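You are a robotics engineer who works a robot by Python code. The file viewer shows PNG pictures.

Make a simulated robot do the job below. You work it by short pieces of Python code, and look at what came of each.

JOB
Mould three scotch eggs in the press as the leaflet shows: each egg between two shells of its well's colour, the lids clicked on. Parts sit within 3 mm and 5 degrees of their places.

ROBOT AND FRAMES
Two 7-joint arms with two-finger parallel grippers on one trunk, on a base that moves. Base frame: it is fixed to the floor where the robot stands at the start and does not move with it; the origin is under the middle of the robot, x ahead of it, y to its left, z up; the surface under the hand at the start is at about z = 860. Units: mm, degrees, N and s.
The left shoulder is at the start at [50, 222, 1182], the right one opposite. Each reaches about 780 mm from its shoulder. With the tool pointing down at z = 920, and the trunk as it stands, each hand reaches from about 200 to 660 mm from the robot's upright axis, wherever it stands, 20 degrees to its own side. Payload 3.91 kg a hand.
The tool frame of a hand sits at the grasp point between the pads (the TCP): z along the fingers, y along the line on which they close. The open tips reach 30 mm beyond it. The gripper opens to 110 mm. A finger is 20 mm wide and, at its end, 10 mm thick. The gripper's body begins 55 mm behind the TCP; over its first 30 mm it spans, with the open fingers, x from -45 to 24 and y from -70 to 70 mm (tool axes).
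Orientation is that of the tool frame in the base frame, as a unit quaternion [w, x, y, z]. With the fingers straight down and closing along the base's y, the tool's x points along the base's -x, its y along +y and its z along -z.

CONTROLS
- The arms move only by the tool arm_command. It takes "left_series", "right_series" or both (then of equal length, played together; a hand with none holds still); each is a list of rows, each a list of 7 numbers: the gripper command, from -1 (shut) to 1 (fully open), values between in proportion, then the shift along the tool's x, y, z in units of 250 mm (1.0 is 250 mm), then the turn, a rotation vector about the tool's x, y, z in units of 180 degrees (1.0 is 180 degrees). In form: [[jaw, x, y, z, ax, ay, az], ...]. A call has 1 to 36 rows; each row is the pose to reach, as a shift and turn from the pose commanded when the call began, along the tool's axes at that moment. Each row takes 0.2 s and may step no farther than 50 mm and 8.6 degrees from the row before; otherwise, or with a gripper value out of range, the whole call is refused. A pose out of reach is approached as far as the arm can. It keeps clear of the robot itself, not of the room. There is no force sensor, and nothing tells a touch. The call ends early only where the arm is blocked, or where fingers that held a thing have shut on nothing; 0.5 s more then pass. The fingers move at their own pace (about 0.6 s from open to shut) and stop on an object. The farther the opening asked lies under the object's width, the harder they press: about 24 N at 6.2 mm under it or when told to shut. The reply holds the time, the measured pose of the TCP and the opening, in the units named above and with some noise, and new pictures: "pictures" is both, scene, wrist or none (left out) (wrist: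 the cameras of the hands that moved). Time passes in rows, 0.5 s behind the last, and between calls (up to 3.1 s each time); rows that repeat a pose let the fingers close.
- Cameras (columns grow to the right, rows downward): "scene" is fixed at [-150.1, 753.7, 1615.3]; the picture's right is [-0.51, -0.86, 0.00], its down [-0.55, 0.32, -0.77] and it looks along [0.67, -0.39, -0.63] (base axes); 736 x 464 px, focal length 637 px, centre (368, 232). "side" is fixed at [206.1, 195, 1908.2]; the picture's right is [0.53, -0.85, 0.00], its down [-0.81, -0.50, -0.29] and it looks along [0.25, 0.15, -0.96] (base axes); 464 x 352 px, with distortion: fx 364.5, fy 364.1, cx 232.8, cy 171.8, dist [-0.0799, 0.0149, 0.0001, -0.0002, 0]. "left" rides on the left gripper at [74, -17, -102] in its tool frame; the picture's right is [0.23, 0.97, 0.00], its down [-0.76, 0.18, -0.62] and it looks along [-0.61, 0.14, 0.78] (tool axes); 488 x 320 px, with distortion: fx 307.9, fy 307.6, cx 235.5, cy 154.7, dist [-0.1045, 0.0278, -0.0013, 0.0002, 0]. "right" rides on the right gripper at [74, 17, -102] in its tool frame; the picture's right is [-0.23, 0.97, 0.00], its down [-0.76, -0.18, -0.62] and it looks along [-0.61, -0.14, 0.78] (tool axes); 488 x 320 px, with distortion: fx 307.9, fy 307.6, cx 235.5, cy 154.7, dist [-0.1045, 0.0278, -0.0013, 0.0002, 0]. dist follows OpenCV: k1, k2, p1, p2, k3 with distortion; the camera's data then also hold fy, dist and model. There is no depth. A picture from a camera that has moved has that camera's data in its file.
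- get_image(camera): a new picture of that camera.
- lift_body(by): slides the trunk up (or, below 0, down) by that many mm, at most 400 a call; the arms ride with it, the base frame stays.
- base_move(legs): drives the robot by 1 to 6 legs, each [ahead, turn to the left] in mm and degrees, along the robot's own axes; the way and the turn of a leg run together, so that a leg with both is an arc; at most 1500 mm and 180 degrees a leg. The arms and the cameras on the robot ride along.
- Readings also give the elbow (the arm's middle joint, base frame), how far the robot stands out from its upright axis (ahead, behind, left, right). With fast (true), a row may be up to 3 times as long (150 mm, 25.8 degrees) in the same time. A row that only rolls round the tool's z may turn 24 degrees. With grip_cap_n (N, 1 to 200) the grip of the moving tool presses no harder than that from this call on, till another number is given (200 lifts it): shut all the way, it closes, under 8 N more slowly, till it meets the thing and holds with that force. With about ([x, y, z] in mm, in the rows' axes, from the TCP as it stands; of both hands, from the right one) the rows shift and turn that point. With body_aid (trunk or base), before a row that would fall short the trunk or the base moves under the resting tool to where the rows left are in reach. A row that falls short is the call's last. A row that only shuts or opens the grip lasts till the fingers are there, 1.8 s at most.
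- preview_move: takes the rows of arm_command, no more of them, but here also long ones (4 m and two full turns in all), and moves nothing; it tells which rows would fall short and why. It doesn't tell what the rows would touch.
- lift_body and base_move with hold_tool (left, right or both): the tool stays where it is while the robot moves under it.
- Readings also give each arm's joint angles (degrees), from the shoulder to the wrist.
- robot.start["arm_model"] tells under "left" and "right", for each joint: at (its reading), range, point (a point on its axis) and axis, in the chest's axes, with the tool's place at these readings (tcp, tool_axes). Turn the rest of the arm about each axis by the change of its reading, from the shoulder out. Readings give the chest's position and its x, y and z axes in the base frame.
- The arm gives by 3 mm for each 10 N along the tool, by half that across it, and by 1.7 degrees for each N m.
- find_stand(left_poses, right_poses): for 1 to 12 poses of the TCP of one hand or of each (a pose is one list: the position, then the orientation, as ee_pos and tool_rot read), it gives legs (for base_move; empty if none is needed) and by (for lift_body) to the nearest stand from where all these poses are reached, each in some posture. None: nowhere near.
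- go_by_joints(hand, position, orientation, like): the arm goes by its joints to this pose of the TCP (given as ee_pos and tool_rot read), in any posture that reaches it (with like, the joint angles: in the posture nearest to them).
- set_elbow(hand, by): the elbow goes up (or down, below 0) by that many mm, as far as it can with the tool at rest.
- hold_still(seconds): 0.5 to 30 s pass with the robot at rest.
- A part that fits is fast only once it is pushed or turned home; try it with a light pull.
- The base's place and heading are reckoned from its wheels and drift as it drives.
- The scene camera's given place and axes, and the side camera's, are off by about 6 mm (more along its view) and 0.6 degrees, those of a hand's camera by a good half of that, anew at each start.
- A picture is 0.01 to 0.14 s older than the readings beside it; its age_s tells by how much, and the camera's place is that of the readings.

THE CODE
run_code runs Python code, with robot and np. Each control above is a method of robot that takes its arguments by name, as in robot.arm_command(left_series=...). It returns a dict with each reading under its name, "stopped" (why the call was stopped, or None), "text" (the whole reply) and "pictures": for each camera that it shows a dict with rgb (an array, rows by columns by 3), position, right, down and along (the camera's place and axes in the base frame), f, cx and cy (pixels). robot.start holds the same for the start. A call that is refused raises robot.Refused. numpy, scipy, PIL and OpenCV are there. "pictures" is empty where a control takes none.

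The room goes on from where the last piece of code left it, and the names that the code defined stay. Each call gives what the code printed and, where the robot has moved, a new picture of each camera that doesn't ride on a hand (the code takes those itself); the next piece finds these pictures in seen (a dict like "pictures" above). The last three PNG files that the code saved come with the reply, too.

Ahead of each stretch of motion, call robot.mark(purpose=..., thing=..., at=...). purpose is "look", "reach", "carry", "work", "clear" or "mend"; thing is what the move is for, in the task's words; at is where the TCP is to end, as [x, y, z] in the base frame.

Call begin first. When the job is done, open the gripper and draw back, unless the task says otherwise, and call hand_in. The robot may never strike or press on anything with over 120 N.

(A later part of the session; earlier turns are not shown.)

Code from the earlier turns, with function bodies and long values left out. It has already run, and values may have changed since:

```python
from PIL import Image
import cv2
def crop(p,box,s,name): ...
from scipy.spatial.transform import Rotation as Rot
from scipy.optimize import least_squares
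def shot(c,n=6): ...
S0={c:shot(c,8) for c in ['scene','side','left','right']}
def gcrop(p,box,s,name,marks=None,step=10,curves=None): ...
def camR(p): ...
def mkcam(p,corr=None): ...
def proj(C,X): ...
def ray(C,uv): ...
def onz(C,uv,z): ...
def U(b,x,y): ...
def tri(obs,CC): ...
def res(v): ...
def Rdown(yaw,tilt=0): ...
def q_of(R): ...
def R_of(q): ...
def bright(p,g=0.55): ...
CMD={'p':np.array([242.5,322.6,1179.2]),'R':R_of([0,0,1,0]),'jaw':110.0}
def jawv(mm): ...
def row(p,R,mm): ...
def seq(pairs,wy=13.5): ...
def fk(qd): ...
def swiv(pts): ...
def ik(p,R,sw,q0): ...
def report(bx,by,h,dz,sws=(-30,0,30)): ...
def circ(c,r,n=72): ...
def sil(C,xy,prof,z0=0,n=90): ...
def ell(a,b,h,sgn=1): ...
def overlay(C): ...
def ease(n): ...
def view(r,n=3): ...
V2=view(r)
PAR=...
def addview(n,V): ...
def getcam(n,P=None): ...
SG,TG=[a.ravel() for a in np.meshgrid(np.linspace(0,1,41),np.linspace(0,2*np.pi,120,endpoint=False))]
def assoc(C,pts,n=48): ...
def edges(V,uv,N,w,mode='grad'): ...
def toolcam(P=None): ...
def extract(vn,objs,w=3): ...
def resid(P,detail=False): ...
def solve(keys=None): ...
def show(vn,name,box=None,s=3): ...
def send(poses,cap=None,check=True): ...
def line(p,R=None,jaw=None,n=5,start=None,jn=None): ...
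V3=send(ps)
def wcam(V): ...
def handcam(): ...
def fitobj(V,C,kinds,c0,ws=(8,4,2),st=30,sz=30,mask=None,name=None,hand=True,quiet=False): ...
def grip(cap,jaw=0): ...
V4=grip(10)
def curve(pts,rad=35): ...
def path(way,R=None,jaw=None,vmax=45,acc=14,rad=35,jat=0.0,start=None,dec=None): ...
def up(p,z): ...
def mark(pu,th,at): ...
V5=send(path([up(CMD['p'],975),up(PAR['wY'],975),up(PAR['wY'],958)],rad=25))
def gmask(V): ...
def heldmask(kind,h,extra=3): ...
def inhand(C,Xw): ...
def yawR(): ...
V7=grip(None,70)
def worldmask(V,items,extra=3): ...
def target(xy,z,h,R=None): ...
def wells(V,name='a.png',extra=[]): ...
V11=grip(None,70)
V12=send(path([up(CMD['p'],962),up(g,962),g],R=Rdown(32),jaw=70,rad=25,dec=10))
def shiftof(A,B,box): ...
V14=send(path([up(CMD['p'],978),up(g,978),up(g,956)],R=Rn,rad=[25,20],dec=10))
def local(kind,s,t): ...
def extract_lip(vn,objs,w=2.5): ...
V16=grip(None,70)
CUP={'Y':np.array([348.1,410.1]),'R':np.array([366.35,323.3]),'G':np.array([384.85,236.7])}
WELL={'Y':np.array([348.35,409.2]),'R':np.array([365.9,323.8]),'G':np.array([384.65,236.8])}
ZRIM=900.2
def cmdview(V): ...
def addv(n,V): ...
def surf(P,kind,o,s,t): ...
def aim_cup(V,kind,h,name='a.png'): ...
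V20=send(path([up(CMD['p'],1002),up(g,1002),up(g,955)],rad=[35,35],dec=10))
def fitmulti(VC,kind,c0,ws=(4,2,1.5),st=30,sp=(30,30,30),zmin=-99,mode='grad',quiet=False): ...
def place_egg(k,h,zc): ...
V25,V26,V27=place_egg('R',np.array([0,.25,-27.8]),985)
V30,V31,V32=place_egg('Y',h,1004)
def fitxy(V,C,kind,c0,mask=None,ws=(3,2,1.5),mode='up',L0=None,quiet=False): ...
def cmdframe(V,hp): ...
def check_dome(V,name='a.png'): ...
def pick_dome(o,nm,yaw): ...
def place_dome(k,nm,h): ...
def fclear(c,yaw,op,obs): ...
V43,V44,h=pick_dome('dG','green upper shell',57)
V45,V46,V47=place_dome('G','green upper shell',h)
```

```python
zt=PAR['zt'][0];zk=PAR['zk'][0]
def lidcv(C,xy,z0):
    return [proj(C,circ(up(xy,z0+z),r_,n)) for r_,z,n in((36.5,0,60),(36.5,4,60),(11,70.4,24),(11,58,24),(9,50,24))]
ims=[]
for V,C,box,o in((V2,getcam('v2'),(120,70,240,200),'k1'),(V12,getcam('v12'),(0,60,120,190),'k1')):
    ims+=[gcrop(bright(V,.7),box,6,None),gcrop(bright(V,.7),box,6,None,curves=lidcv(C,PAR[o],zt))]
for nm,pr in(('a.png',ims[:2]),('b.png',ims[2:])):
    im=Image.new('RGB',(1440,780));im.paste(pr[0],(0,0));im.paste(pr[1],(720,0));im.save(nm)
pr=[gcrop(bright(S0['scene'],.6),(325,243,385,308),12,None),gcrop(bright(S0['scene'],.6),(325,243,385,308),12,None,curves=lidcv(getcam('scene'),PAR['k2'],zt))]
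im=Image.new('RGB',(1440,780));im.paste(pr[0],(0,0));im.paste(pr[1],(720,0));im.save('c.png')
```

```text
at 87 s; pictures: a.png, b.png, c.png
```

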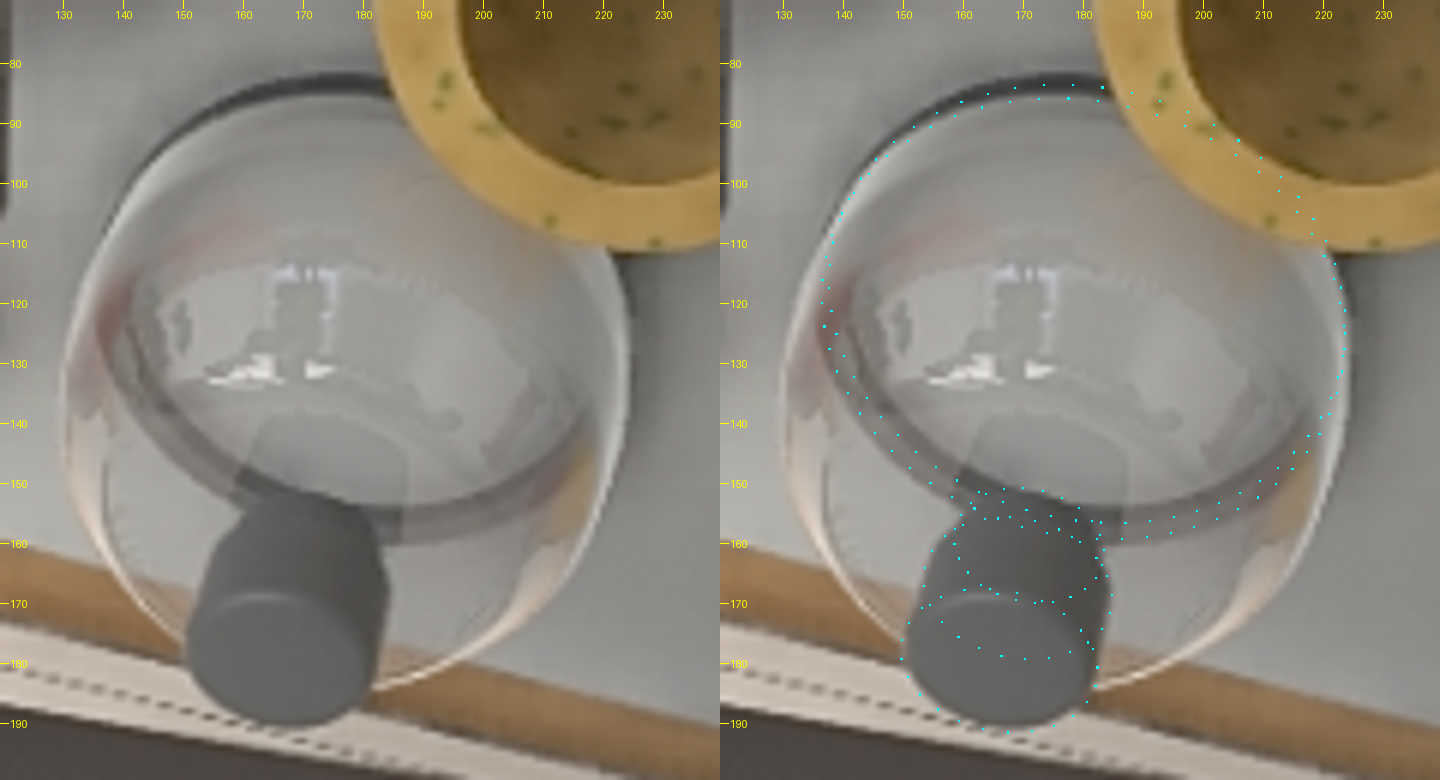

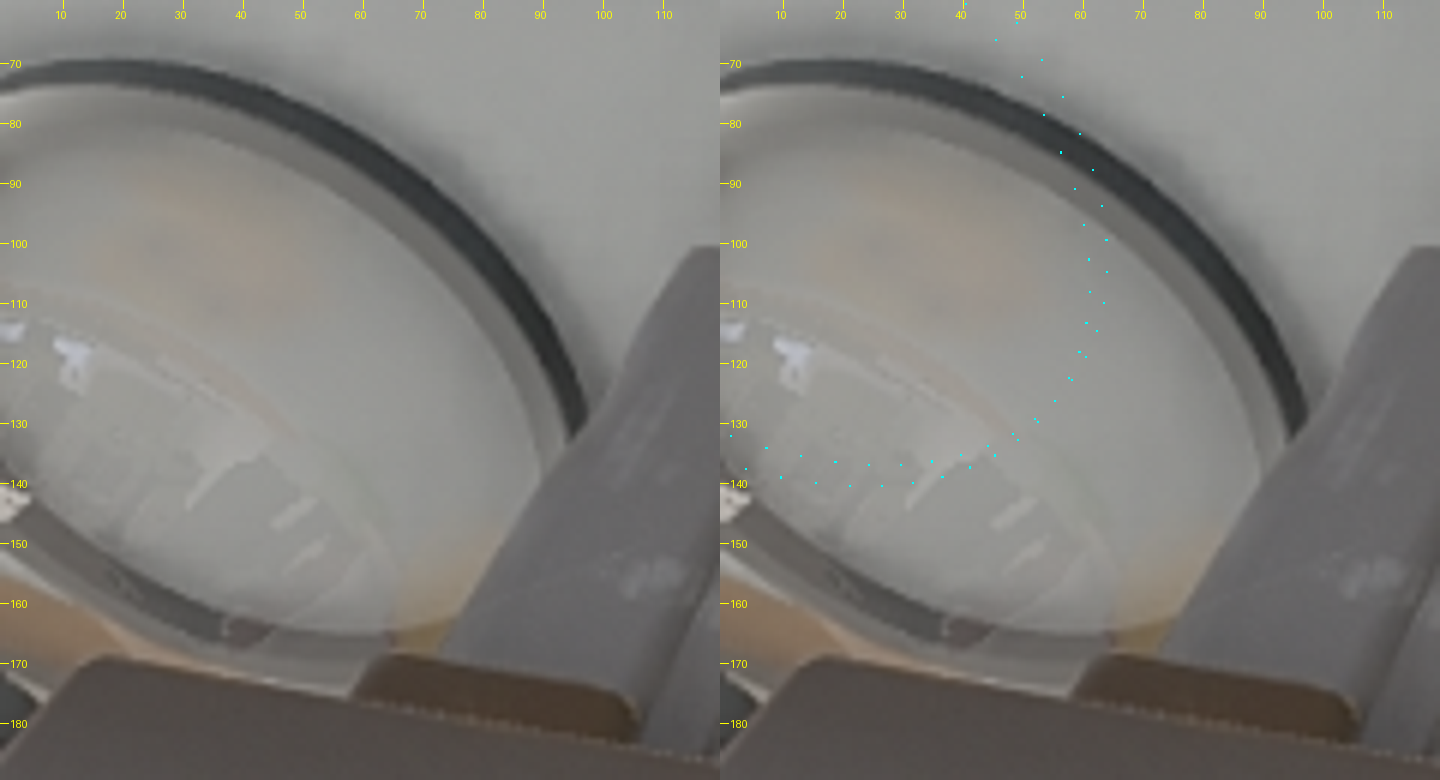

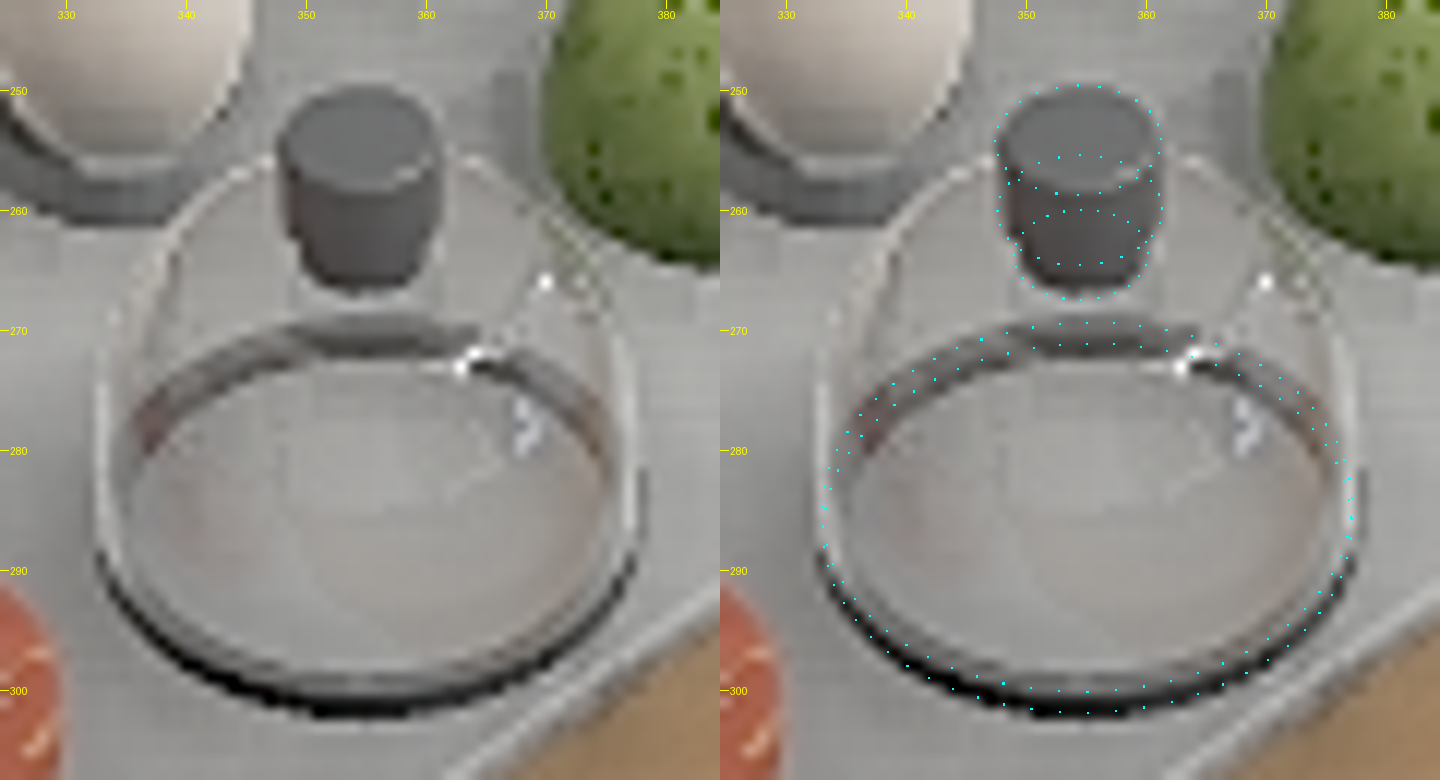

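```python
Sn=shot('scene',8);Dn=shot('side',8)
for n,b in(('k2',(222,143,248,170)),('k3',(281,160,309,188))): print(n,shiftof(S0['side'],Dn,b))
Cs={n:getcam(n) for n in('scene','side')}
k1=onz(Cs['scene'],[218.5,288.5],zk);print(k1)
Lb=np.stack([37.0*np.cos(TG),37.0*np.sin(TG),0*TG],-1)
ims=[gcrop(bright(Sn,.7),(190,275,270,345),9,None,curves=lidcv(Cs['scene'],k1,zt)),gcrop(bright(V12,.7),(0,60,120,165),6,None,curves=lidcv(getcam('v12'),k1,zt))]
im=Image.new('RGB',(1440,630));im.paste(ims[0],(0,0));im.paste(ims[1],(720,0));im.save('a.png')
ims=[gcrop(bright(V,.7),(130,120,310,220),4,None,curves=lidcv(wcam(cmdview(V)),PAR['k1'],zt)) for V in(V3,V4)]
im=Image.new('RGB',(1440,400));im.paste(ims[0],(0,0));im.paste(ims[1],(720,0));im.save('b.png')
Image.fromarray(np.clip(abs(Dn['fl']*S0['side']['fl'][:100].mean()/Dn['fl'][:100].mean()-S0['side']['fl'])*4,0,255).astype(np.uint8)).resize((1160,880)).save('c.png')
```

```text
k2 [-0.08  0.45]
k3 [-0.07 -0.12]
[561.25 584.83 936.99]
at 87 s; pictures: a.png, b.png, c.png
```

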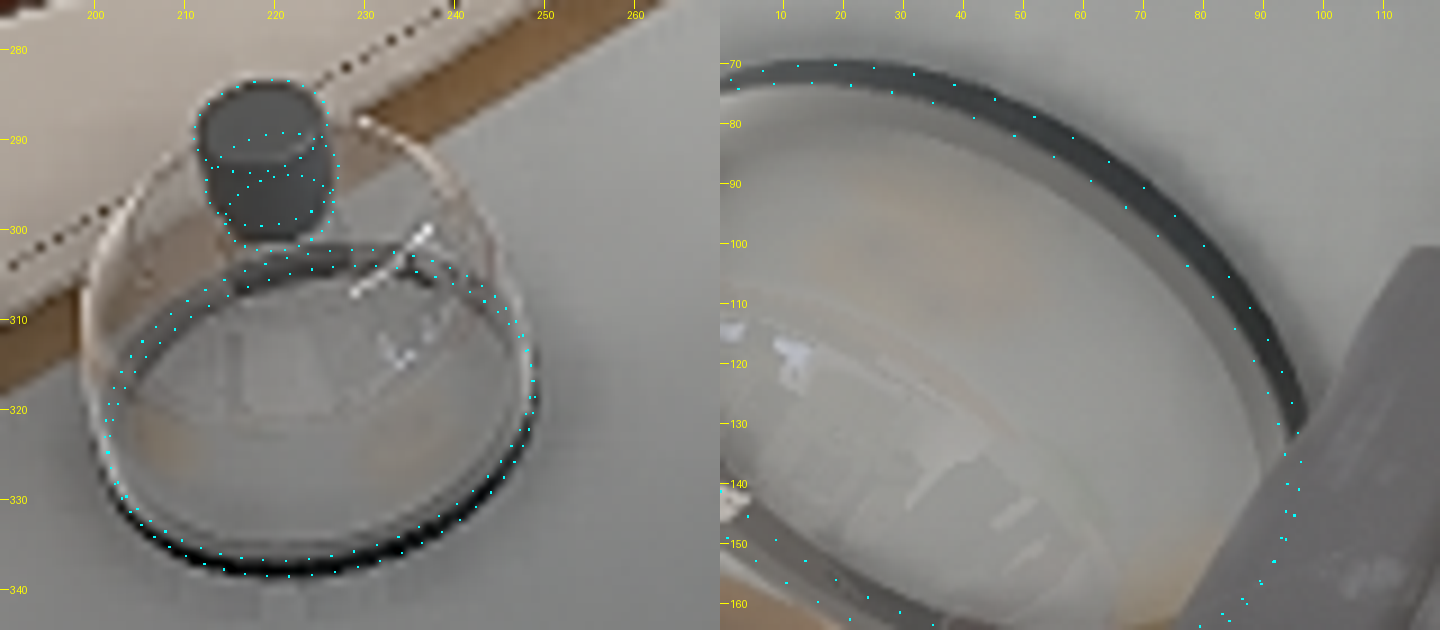

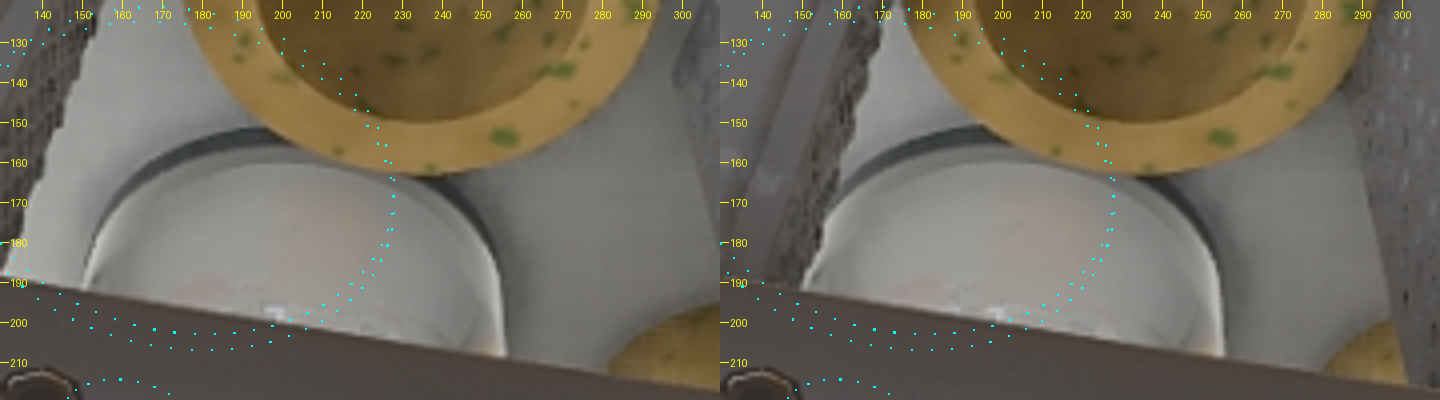

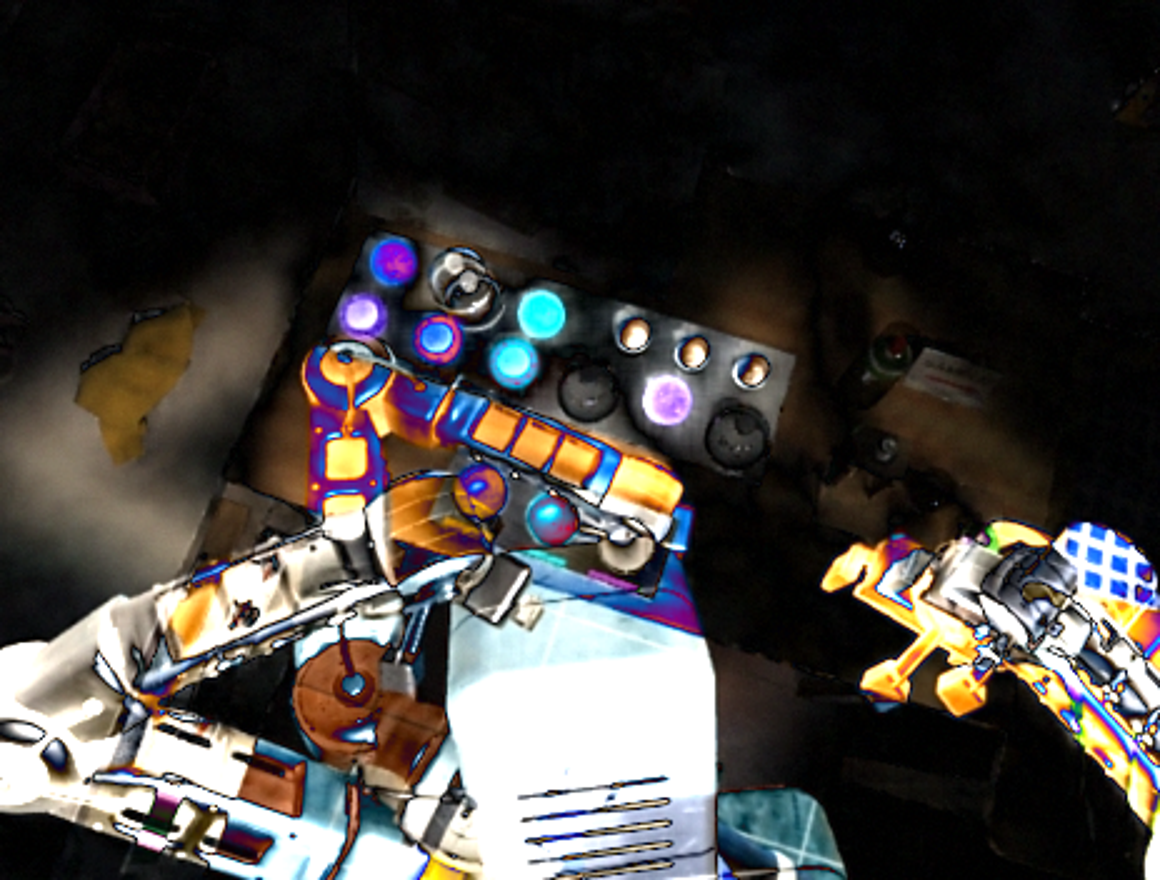

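```python
LID={'k1':k1[:2].copy(),'k2':PAR['k2'].copy(),'k3':PAR['k3'].copy()}
g=up(LID['k3'],949.5);mark('reach','lid',g)
V48=send(path([up(CMD['p'],984),up(g,984),g],jaw=40,jat=.4,rad=[22,18],dec=10))
def lidshow(V,c,name,box=(130,0,340,170),s=6.5,extra=[]):
    gcrop(bright(V,.75),box,s,name,curves=[proj(handcam(),circ(np.array(c[:3])+[0,0,z],r_,n)) for r_,z,n in((37.3,0,60),(10.7,70.0,24),(10.7,58,24))]+extra)
lidshow(V48,[0,0,zt-949.5],'a.png')
```

```text
t 89.2 rows 10 stopped None cmd [565.97 191.75 949.5 ] err [0.03 0.15 1.  ] camerr [ 1.02  0.11 -0.52] rot [-0.03 -0.09  0.08] open 41.7 q [79.3, 18.6, -82.1, 79.5, -100.9, 92.4, -102.1] elb [395.4, 424.4, 1128.7] ch 1181.4
at 89 s; pictures: scene, side, a.png
```

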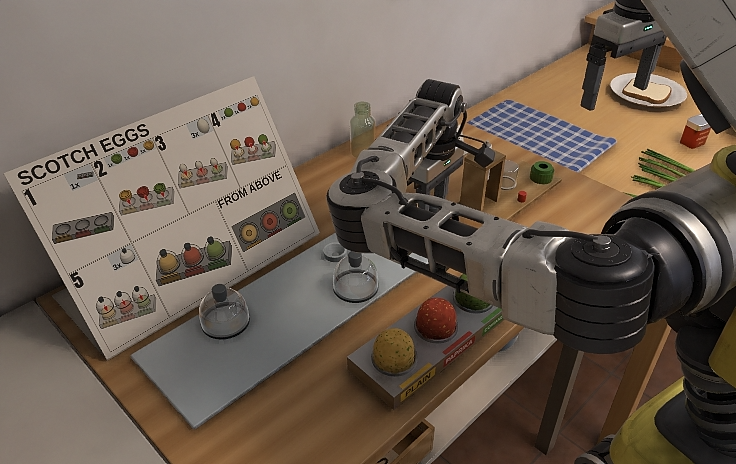

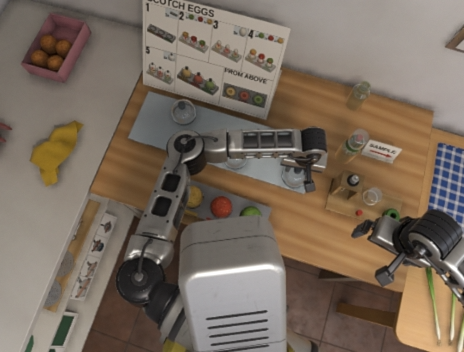

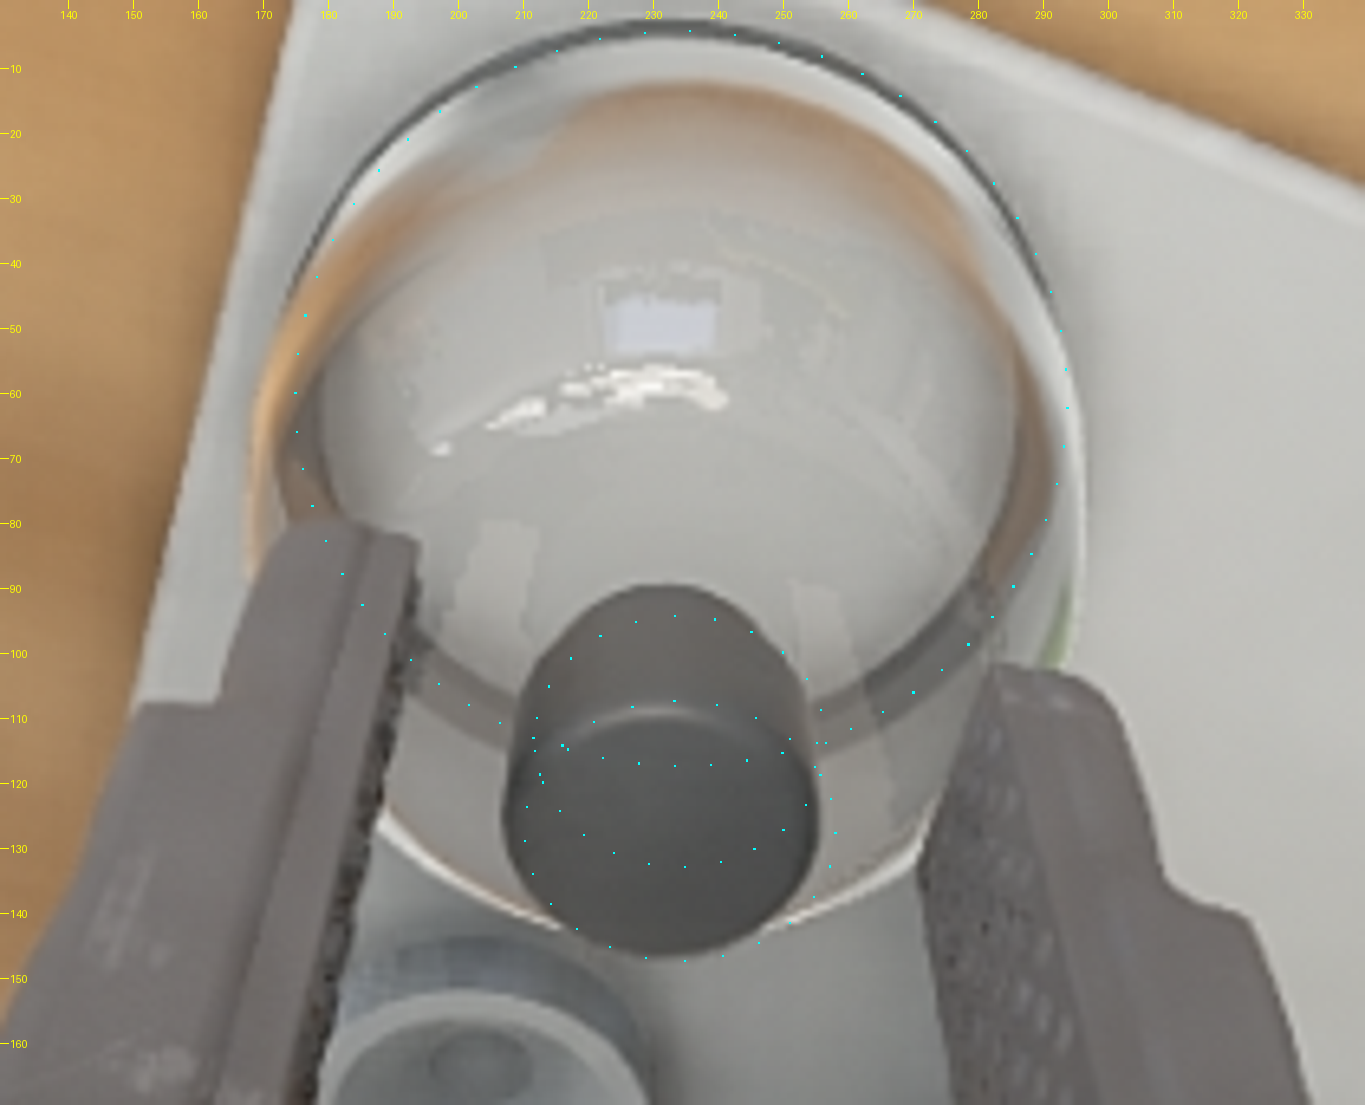

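```python
LP=np.array([37.8,33.6,10.9,69.0])
def fitlid(V,v0,shape=False,ws=(4,2,1.2),sz=.3,st=3,name=None,use=(0,1,2)):
    global LP
    C=handcam();m=gmask(V);v=np.r_[v0[:5],LP].astype(float);z0=v[2];tt=np.linspace(0,2*np.pi,240,endpoint=False)
    def pts(v,k,t):
        r_,z=[(v[5],0),(v[6],0),(v[7],v[8])][k];return v[:3]+Rot.from_rotvec(np.radians([v[3],v[4],0])).apply(np.c_[r_*np.cos(t),r_*np.sin(t),z+0*t])
    free=[0,1,5,6,7,8] if shape else [0,1,2,3,4]
    for w in ws:
        D=[]
        for k in use:
            i,uv,N=assoc(C,pts(v,k,tt),90);q,ok=edges(V,uv,N,w,['up','down','grad'][k])
            ok&=[N[:,1]<-.5,N[:,1]>.15,N[:,1]>-.05][k]&(uv[:,1]>2.2)&(m[np.clip(uv[:,1].astype(int),0,319),uv[:,0].astype(int)]==0)
            if ok.sum(): D.append((k,tt[i][ok],N[ok],q[ok]))
        def f(x):
            u=v.copy();u[free]=x;r=np.concatenate([((proj(C,pts(u,k,t))-q)*N).sum(1)/.4 for k,t,N,q in D])
            return np.r_[np.sign(r)*np.sqrt(2*(np.sqrt(1+r*r)-1)),(u[2]-z0)/sz,u[3:5]/st]
        s=least_squares(f,v[free]);v[free]=s.x
    if shape: LP=v[5:].copy()
    print('lid',v,'n',[len(d[1]) for d in D],'med %.2f'%(np.median(abs(s.fun))*.4))
    fitlid.curves=[proj(C,pts(v,k,t)) for k,t,N,q in D]
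    if name: gcrop(bright(V,.75),(130,0,340,170),6.5,name,curves=fitlid.curves)
    return v[:5]
hl=fitlid(V48,[0,-1,zt-949.5,0,0],shape=True)
V49=grip(200)
hl=fitlid(V49,[hl[0],.2,hl[2],0,0],name='a.png')
```

```text
lid [ -0.37  -1.35 -82.92   0.     0.    37.65  33.61  10.8   70.22] n [30, 24, 46] med 0.09
t 90.1 rows 1 stopped None cmd [565.97 191.75 949.5 ] err [-0.07 -0.55 -0.3 ] camerr [ 1.24 -0.37 -0.  ] rot [ 0.   -0.09  0.05] open 20.4 q [79.4, 18.5, -82.1, 79.4, -100.8, 92.5, -102.1] elb [396.2, 422.7, 1130.6] ch 1181.3
lid [ -0.33  -0.3  -83.08  -0.74  -0.19  37.65  33.61  10.8   70.22] n [30, 17, 16] med 0.08
at 90 s; pictures: scene, side, a.png
```

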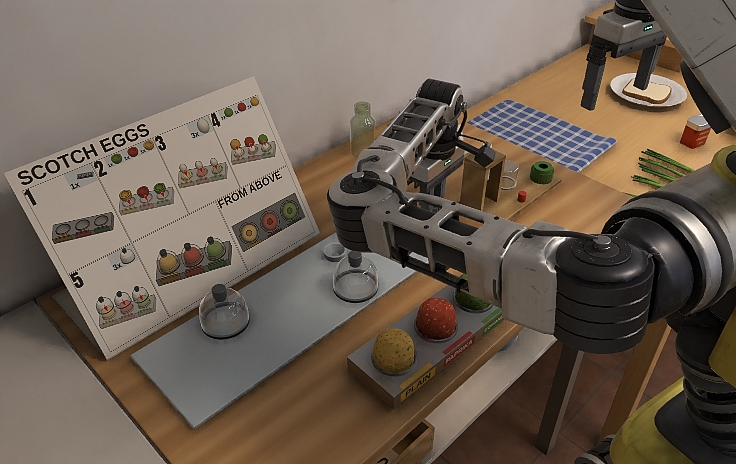

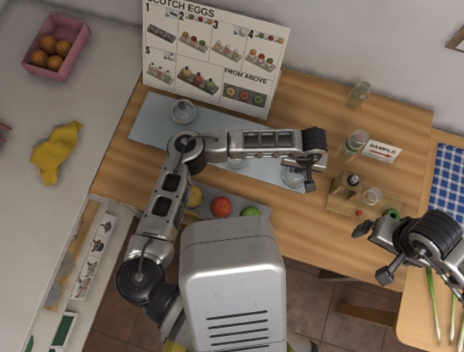

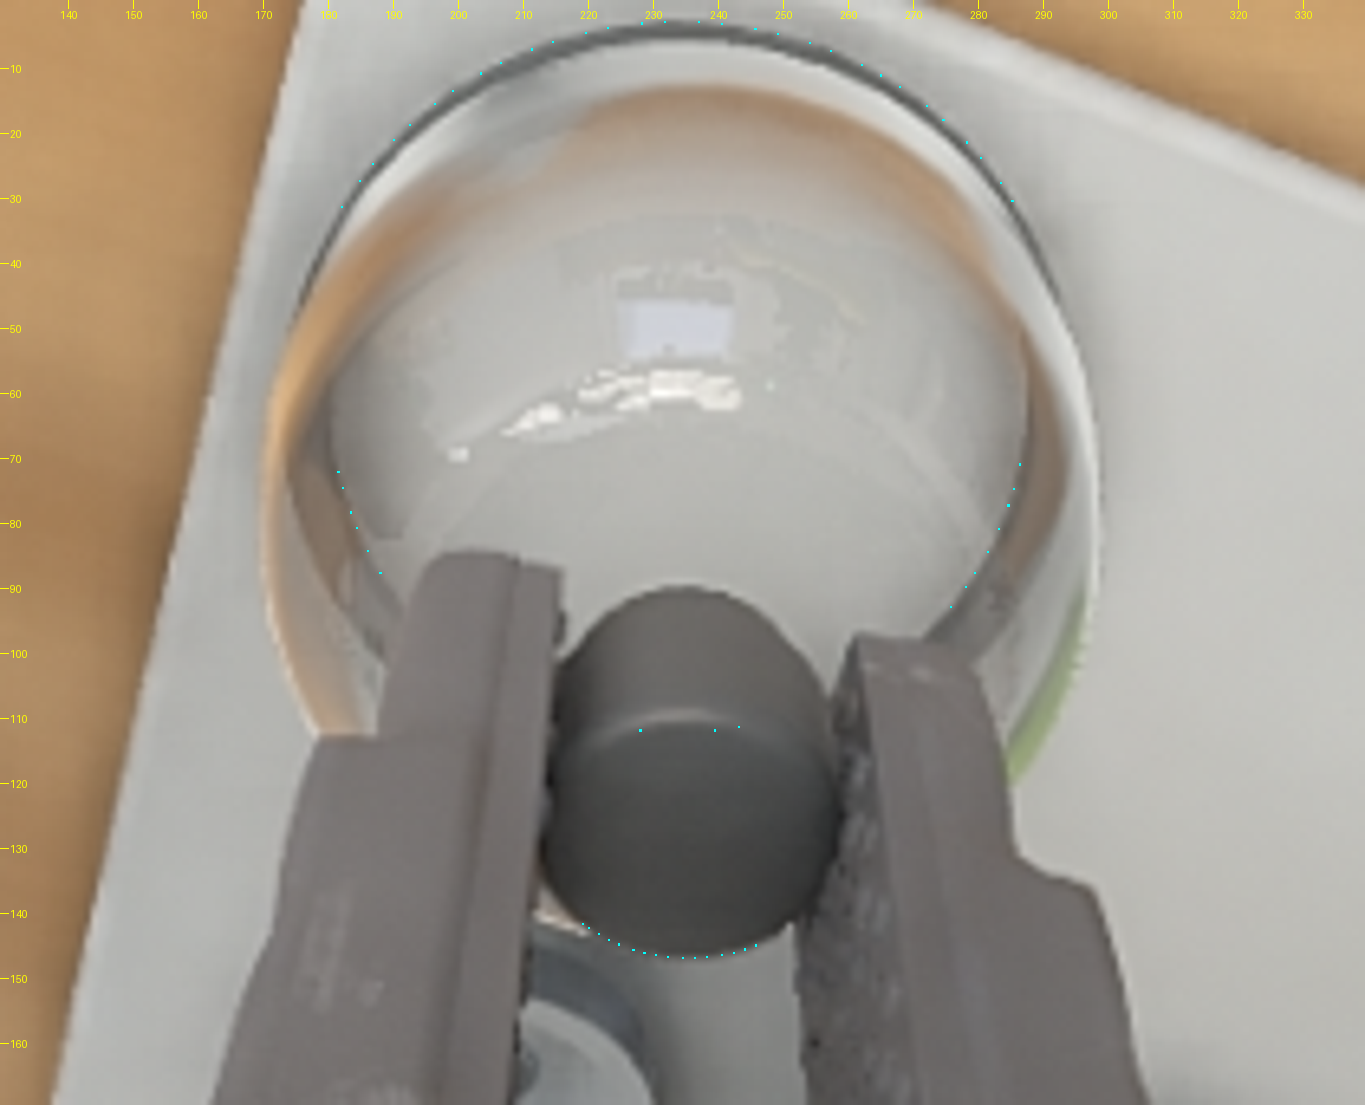

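```python
WELL['G']=np.array([384.35,236.95]);WELL['R']=np.array([366.3,323.1]);ZP=888.2
g=target(WELL['G'],ZP,hl);mark('carry','lid',g)
V50=send(path([up(CMD['p'],1000),up(.35*CMD['p']+.65*g,1031),up(g,1031),up(g,g[2]+9)],rad=[35,30,22],dec=9))
hl=fitlid(V50,hl,ws=(2,1.2))
wh=fitxy(V50,handcam(),'lip',[hl[0],hl[1],892.6-CMD['p'][2]],heldmask('dome',np.array([hl[0],hl[1],900.5-CMD['p'][2]]),1),ws=(2.5,1.5));print(cmdframe(V50,wh))
gcrop(bright(V50,.75),(130,0,340,170),6.5,'a.png',curves=fitlid.curves+[fitxy.curve])
wells(cmdview(V50),'b.png')
```

```text
t 92.6 rows 11 stopped None cmd [384.56 237.34 980.28] err [-0.86  0.56 -0.68] camerr [-0.04  0.22 -0.13] rot [ 0.11 -0.06 -0.04] open 20.4 q [81.7, 39.9, -83.6, 129.2, -94.3, 94.9, -73.3] elb [344.4, 522.4, 1147.4] ch 1179.5
lid [ -0.37  -0.23 -83.2   -0.54   0.03  37.65  33.61  10.8   70.22] n [30, 16, 16] med 0.12
lip xy [-1.32  0.29] z -87.7 n 24 med 0.57
[383.22 237.16 892.6 ]
at 93 s; pictures: scene, side, a.png, b.png
```

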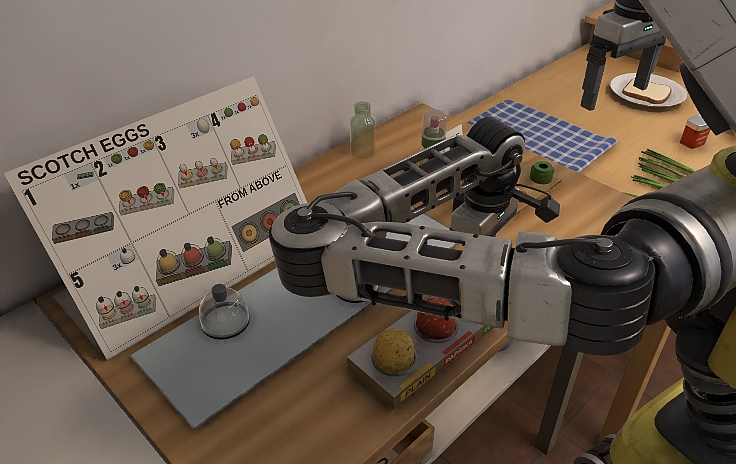

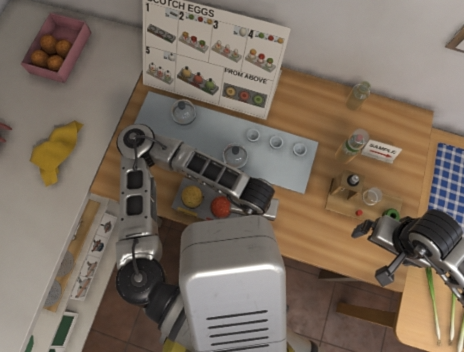

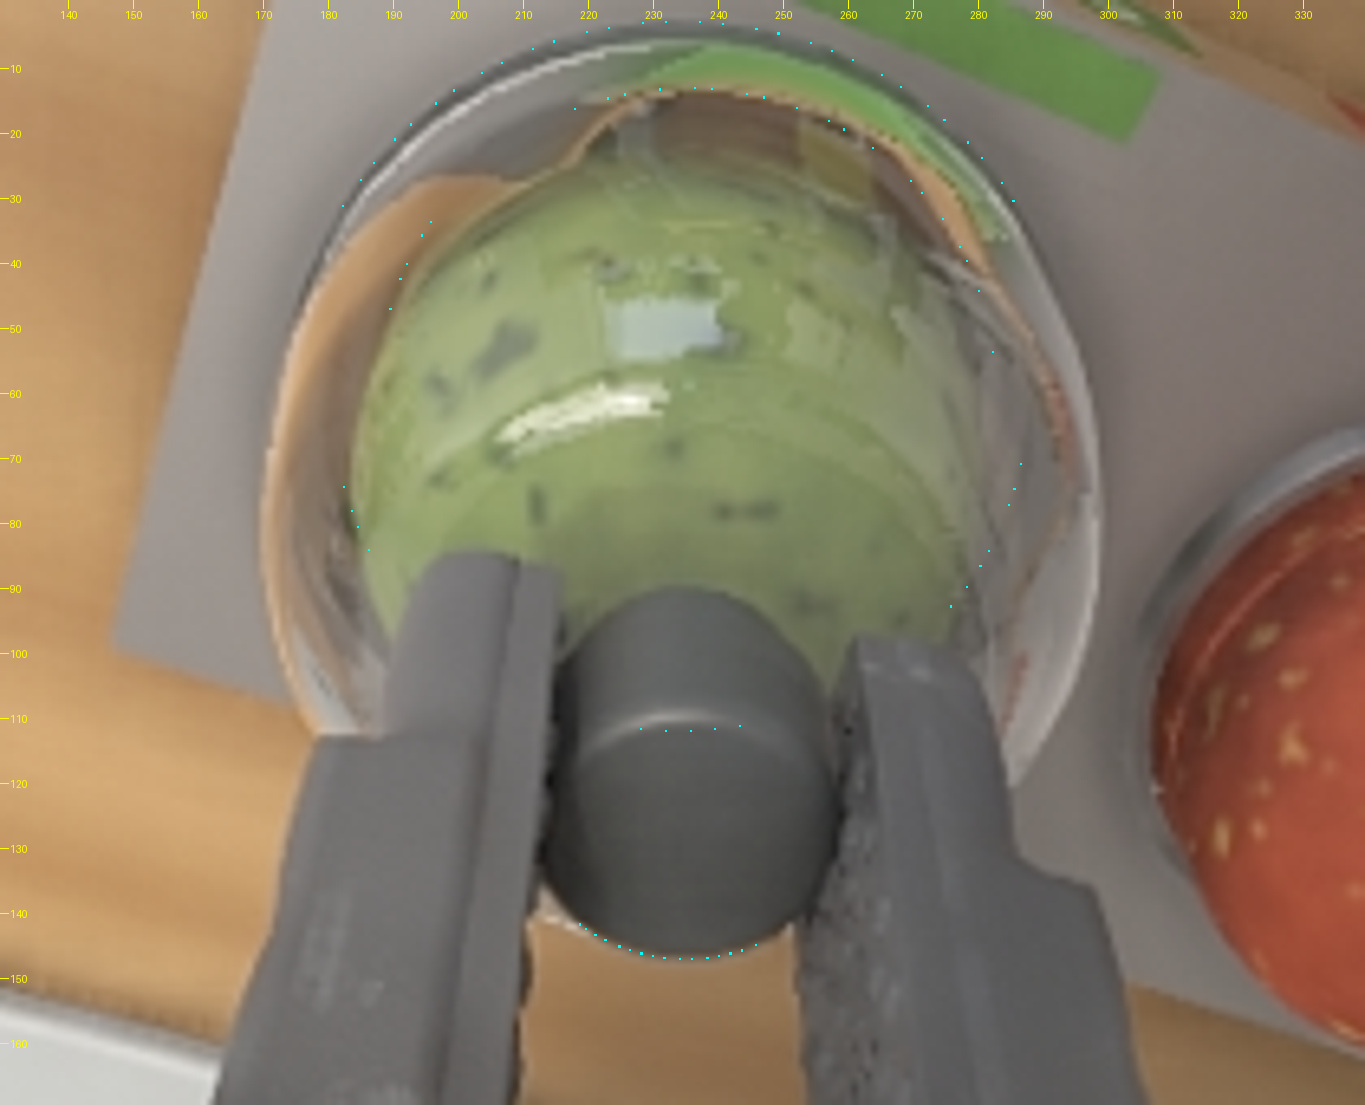

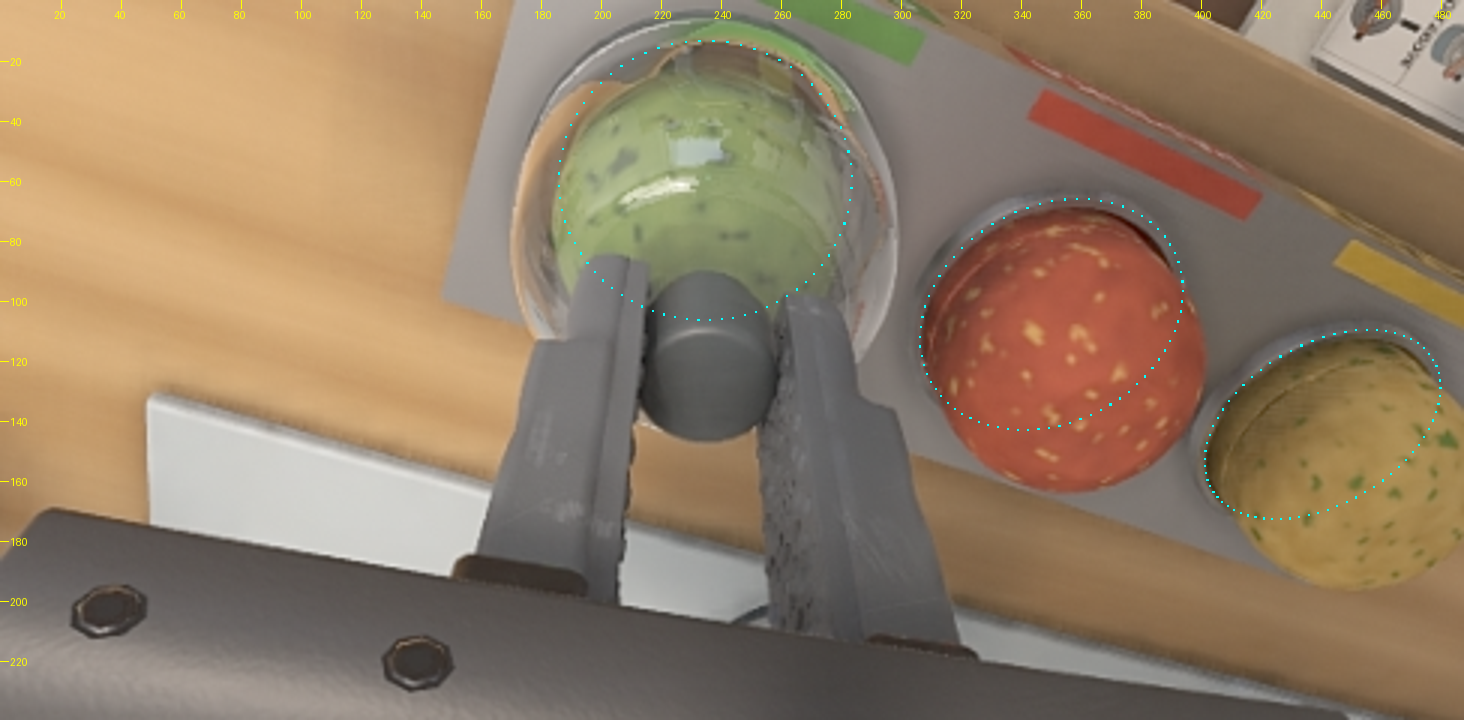

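```python
uvec=PAR['wY']-PAR['wG'];PY=np.degrees(np.arctan2(-uvec[0],uvec[1]));PITCH=np.linalg.norm(uvec)/2;PO=(PAR['wY']+PAR['wG']+PAR['wR'])/3
Rp=Rot.from_euler('z',PY,degrees=True)
for k in['PYF','PYB','PGF','PGB','sY','sR','sG']: print(k,Rp.inv().apply(np.r_[PAR[k]-PO,0])[:2])
PM=np.array([PITCH,135.4,47.9,-46.5,-38.7,30.,4.6])  # pitch, half length, back edge, strip n0,n1, strip half length, ring height
def psegs(M):
    p,L,B,n0,n1,sl,hr=M;S=[((B,-L),(B,L),40),((-B,-L),(B,-L),16),((-B,L),(B,L),16)]
    for c in(-p,0,p): S+=[((n1,c-sl),(n1,c+sl),14),((n0,c-sl),(n1,c-sl),5),((n0,c+sl),(n1,c+sl),5)]
    P=[];T=[]
    for a,b,n in S:
        a=np.r_[a,0];b=np.r_[b,0];e=2.5/np.linalg.norm(b-a)
        for t in np.linspace(e,1-e,n): P.append(a+(b-a)*t);T.append((b-a)/np.linalg.norm(b-a))
    nl=len(P)
    for c in(-p,0,p):
        for t in np.linspace(0,2*np.pi,48,endpoint=False): P.append([30.15*np.cos(t),c+30.15*np.sin(t),hr]);T.append([-np.sin(t),np.cos(t),0])
    return np.array(P),np.array(T),np.arange(len(P))>=nl
def ptf(v,P,V):
    p=V['cmd'][0];W=Rp.apply(P)+up(PO,888.0);c=up(p,888.);return Rot.from_rotvec(np.radians(v[3:6])).apply(W-c)+c+v[:3]
def pextract(V,v,M,mask,w):
    C=wcam(cmdview(V));P,T,isl=psegs(M);uv=proj(C,ptf(v,P,V));t=proj(C,ptf(v,P+T,V))-uv;t/=np.linalg.norm(t,axis=1)[:,None];N=np.c_[-t[:,1],t[:,0]]
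    ctr=P.copy();ctr[:,0]=0;ctr[:,1]=np.round(P[:,1]/M[0])*M[0];N*=np.sign(((uv-proj(C,ptf(v,ctr,V)))*N).sum(1))[:,None]
    q,ok=edges(V,uv,N,w);q2,ok2=edges(V,uv,N,w,'up');q[isl]=q2[isl];ok[isl]=ok2[isl]
    m=gmask(V)|mask;ok&=(uv[:,0]>4)&(uv[:,0]<483)&(uv[:,1]>3)&(m[np.clip(uv[:,1].astype(int),0,319),np.clip(uv[:,0].astype(int),0,487)]==0)
    return C,ok,N[ok],q[ok]
rob=lambda r:np.sign(r)*np.sqrt(np.log1p(r*r))
PS=np.array([3,3,4,.2,.2,.4])
def pres(V,v,M,D): C,ok,N,q=D;return np.r_[rob(((proj(C,ptf(v,psegs(M)[0][ok],V))-q)*N).sum(1)/.4),v/PS]
def statemask(V,cups='',eggs='',domes='',lids=()):
    W=cmdview(V);m=worldmask(W,[('cup',up(CUP[k],ZRIM)) for k in cups],0)|worldmask(W,[('egg',up(CUP[k],899)) for k in eggs]+[('dome',up(CUP[k],ZRIM)) for k in domes],3)
    for c in lids:
        s=sil(wcam(W),c,[(39.5,-1),(39.5,15),(36,30),(28,42),(15,52),(12,72)],c[2]);cv2.fillConvexPoly(m,s.round().astype(np.int32),1)
    return m
REF=[(V5,heldmask('cup',np.array([.4,.2,-23.2]))),(V7,statemask(V7,'Y')),(V11,statemask(V11,'YR')),(V14,statemask(V14,'YR')|heldmask('cup',np.array([0,.2,-23]))),(V16,statemask(V16,'YRG'))]+[(V,statemask(V,'YRG',e)|heldmask('egg',np.array([0,.2,-27.5]))) for V,e in((V20,''),(V25,'G'),(V30,'GR'))]
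x=np.r_[PM,np.zeros(6*len(REF))]
for w in(3,1.5):
    Ds=[pextract(V,x[7+6*i:13+6*i],x[:7],m,w) for i,(V,m) in enumerate(REF)]
    x=least_squares(lambda x:np.concatenate([pres(V,x[7+6*i:13+6*i],x[:7],Ds[i]) for i,(V,m) in enumerate(REF)]+[x[:7]-PM]),x,max_nfev=20).x
PM=x[:7].copy();print(PM,PO,PY);print(x[7:].reshape(-1,6))
def track(V,mask,k,v0=None,name=None,quiet=False):
    v=np.zeros(6) if v0 is None else np.array(v0,float)
    for w in(4,2,1.5):
        D=pextract(V,v,PM,mask,w);s=least_squares(lambda v:pres(V,v,PM,D),v);v=s.x
    wc=ptf(v,np.array([[0,{'Y':1,'R':0,'G':-1}[k]*PM[0],0]]),V)[0];wh=inhand(D[0],wc)
    if not quiet: print('press',v,'sd',np.sqrt(np.diag(np.linalg.inv(s.jac.T@s.jac)))[:3],'n',D[1].sum(),'well',wc,'in hand',wh)
    if name: gcrop(bright(V,.75),(0,0,488,230),3,name,curves=[proj(D[0],ptf(v,psegs(PM)[0][D[1]],V))],step=20)
    return wh
wh=track(V50,statemask(V50,'YR','','YR',[up(WELL['G'],897),up(WELL['G'],890)]),'G',name='a.png');print(hl)
```

```text
PYF [-48.04 135.8 ]
PYB [ 47.67 135.92]
PGF [ -48.43 -135.18]
PGB [  47.34 -135.01]
sY [-42.99  88.01]
sR [-43.05  -0.08]
sG [-42.83 -87.64]
[ 87.73 135.55  47.88 -46.5  -39.33  30.01   4.88] [366.33 323.03] 11.87446021667657
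[[-0.49  0.43  0.73  0.16  0.05 -0.04]
 [-0.03  0.08  0.29 -0.    0.06  0.06]
 [-0.57  0.53 -0.17  0.07  0.15  0.09]
 [ 0.4  -0.68  0.06  0.1  -0.22 -0.25]
 [ 0.28 -0.68  0.53  0.15 -0.16 -0.24]
 [ 0.46 -0.83  0.53  0.25  0.02 -0.24]
 [ 0.27 -0.5   0.24 -0.03  0.02 -0.1 ]
 [ 0.79 -0.24  0.42 -0.02 -0.02 -0.16]]
press [ 0.6  -0.63  1.21 -0.02  0.02 -0.24] sd [0.08 0.07 0.19] n 92 well [384.98 236.55 889.21] in hand [  0.06  -0.63 -91.07]
[ -0.37  -0.23 -83.2   -0.54   0.03]
at 93 s; pictures: a.png
```

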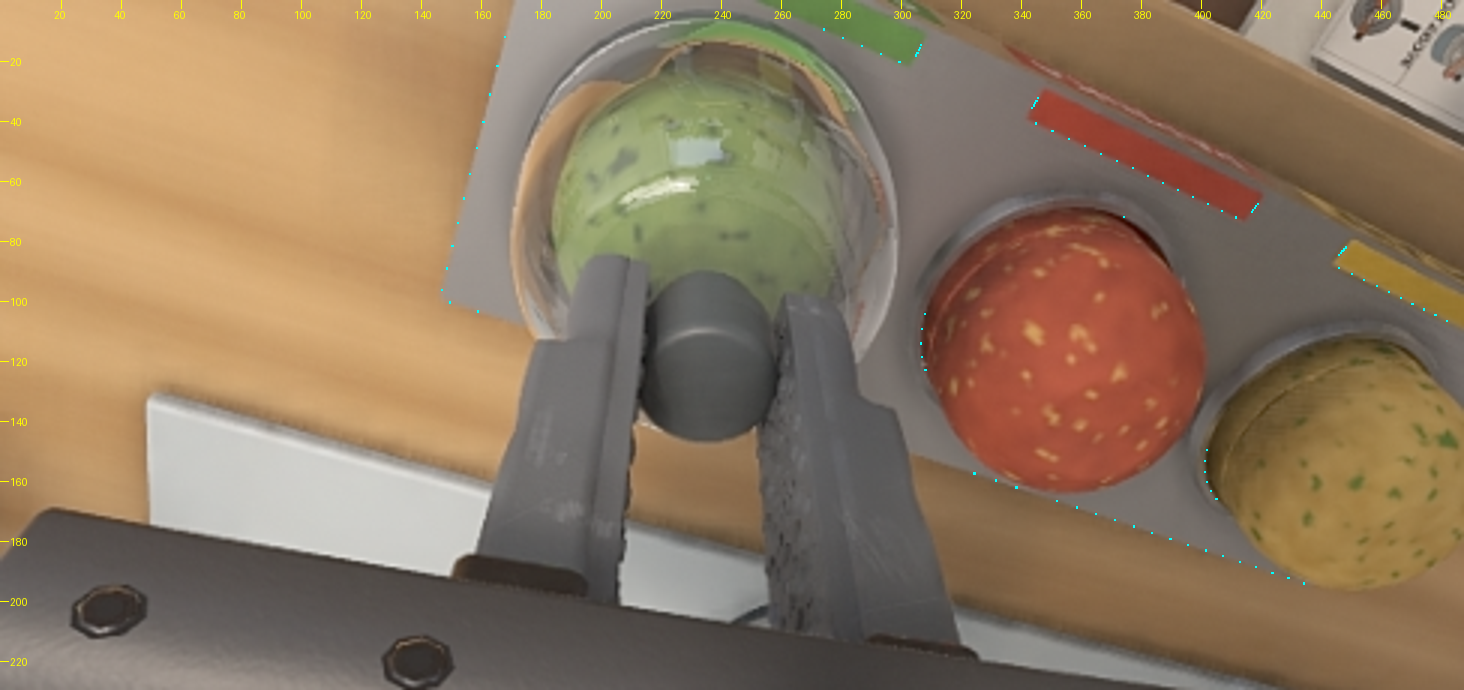

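```python
d=yawR().apply([.5*(wh[0]-hl[0]),.5*(wh[1]-hl[1]),wh[2]-hl[2]]);SEATP=CMD['p']+d
V51=send(line(SEATP-[0,0,1.2],n=3))
def lidstate(V,k,hl,done='',name='a.png'):
    h2=fitlid(V,hl,ws=(2,1.2),sz=1,use=(0,2),st=1)
    rest=''.join(c for c in 'YRG' if c!=k and c not in done)
    wh=track(V,statemask(V,rest,'',rest,[up(WELL[k],V['cmd'][0][2]+hl[2]),up(WELL[k],888)]+[up(WELL[c],888) for c in done]),k,v0=[0,0,V['cmd'][0][2]-V['tcp'][2],0,0,0],name=name)
    print('lid minus well',h2[:3]-wh,' (with old in-hand)',hl[:3]-wh);return h2,wh
h2,wh=lidstate(V51,'G',hl)
```

```text
t 93.4 rows 3 stopped None cmd [384.83 237.23 971.21] err [-0.23 -0.73  2.39] camerr [ 0.51 -0.18  1.25] rot [ 0.07 -0.09  0.01] open 20.4 q [80.8, 39.8, -84.3, 128.9, -95.6, 94.4, -73.6] elb [345.5, 522.1, 1142.7] ch 1179.6
lid [ -0.62  -0.27 -82.7   -0.49  -0.08  37.65  33.61  10.8   70.22] n [30, 16] med 0.07
press [-0.18 -0.58 -1.13 -0.01  0.07 -0.23] sd [0.07 0.06 0.18] n 93 well [384.2  236.61 886.87] in hand [ -0.87  -0.11 -84.34]
lid minus well [ 0.25 -0.16  1.63]  (with old in-hand) [ 0.5  -0.12  1.14]
at 93 s; pictures: scene, side, a.png
```

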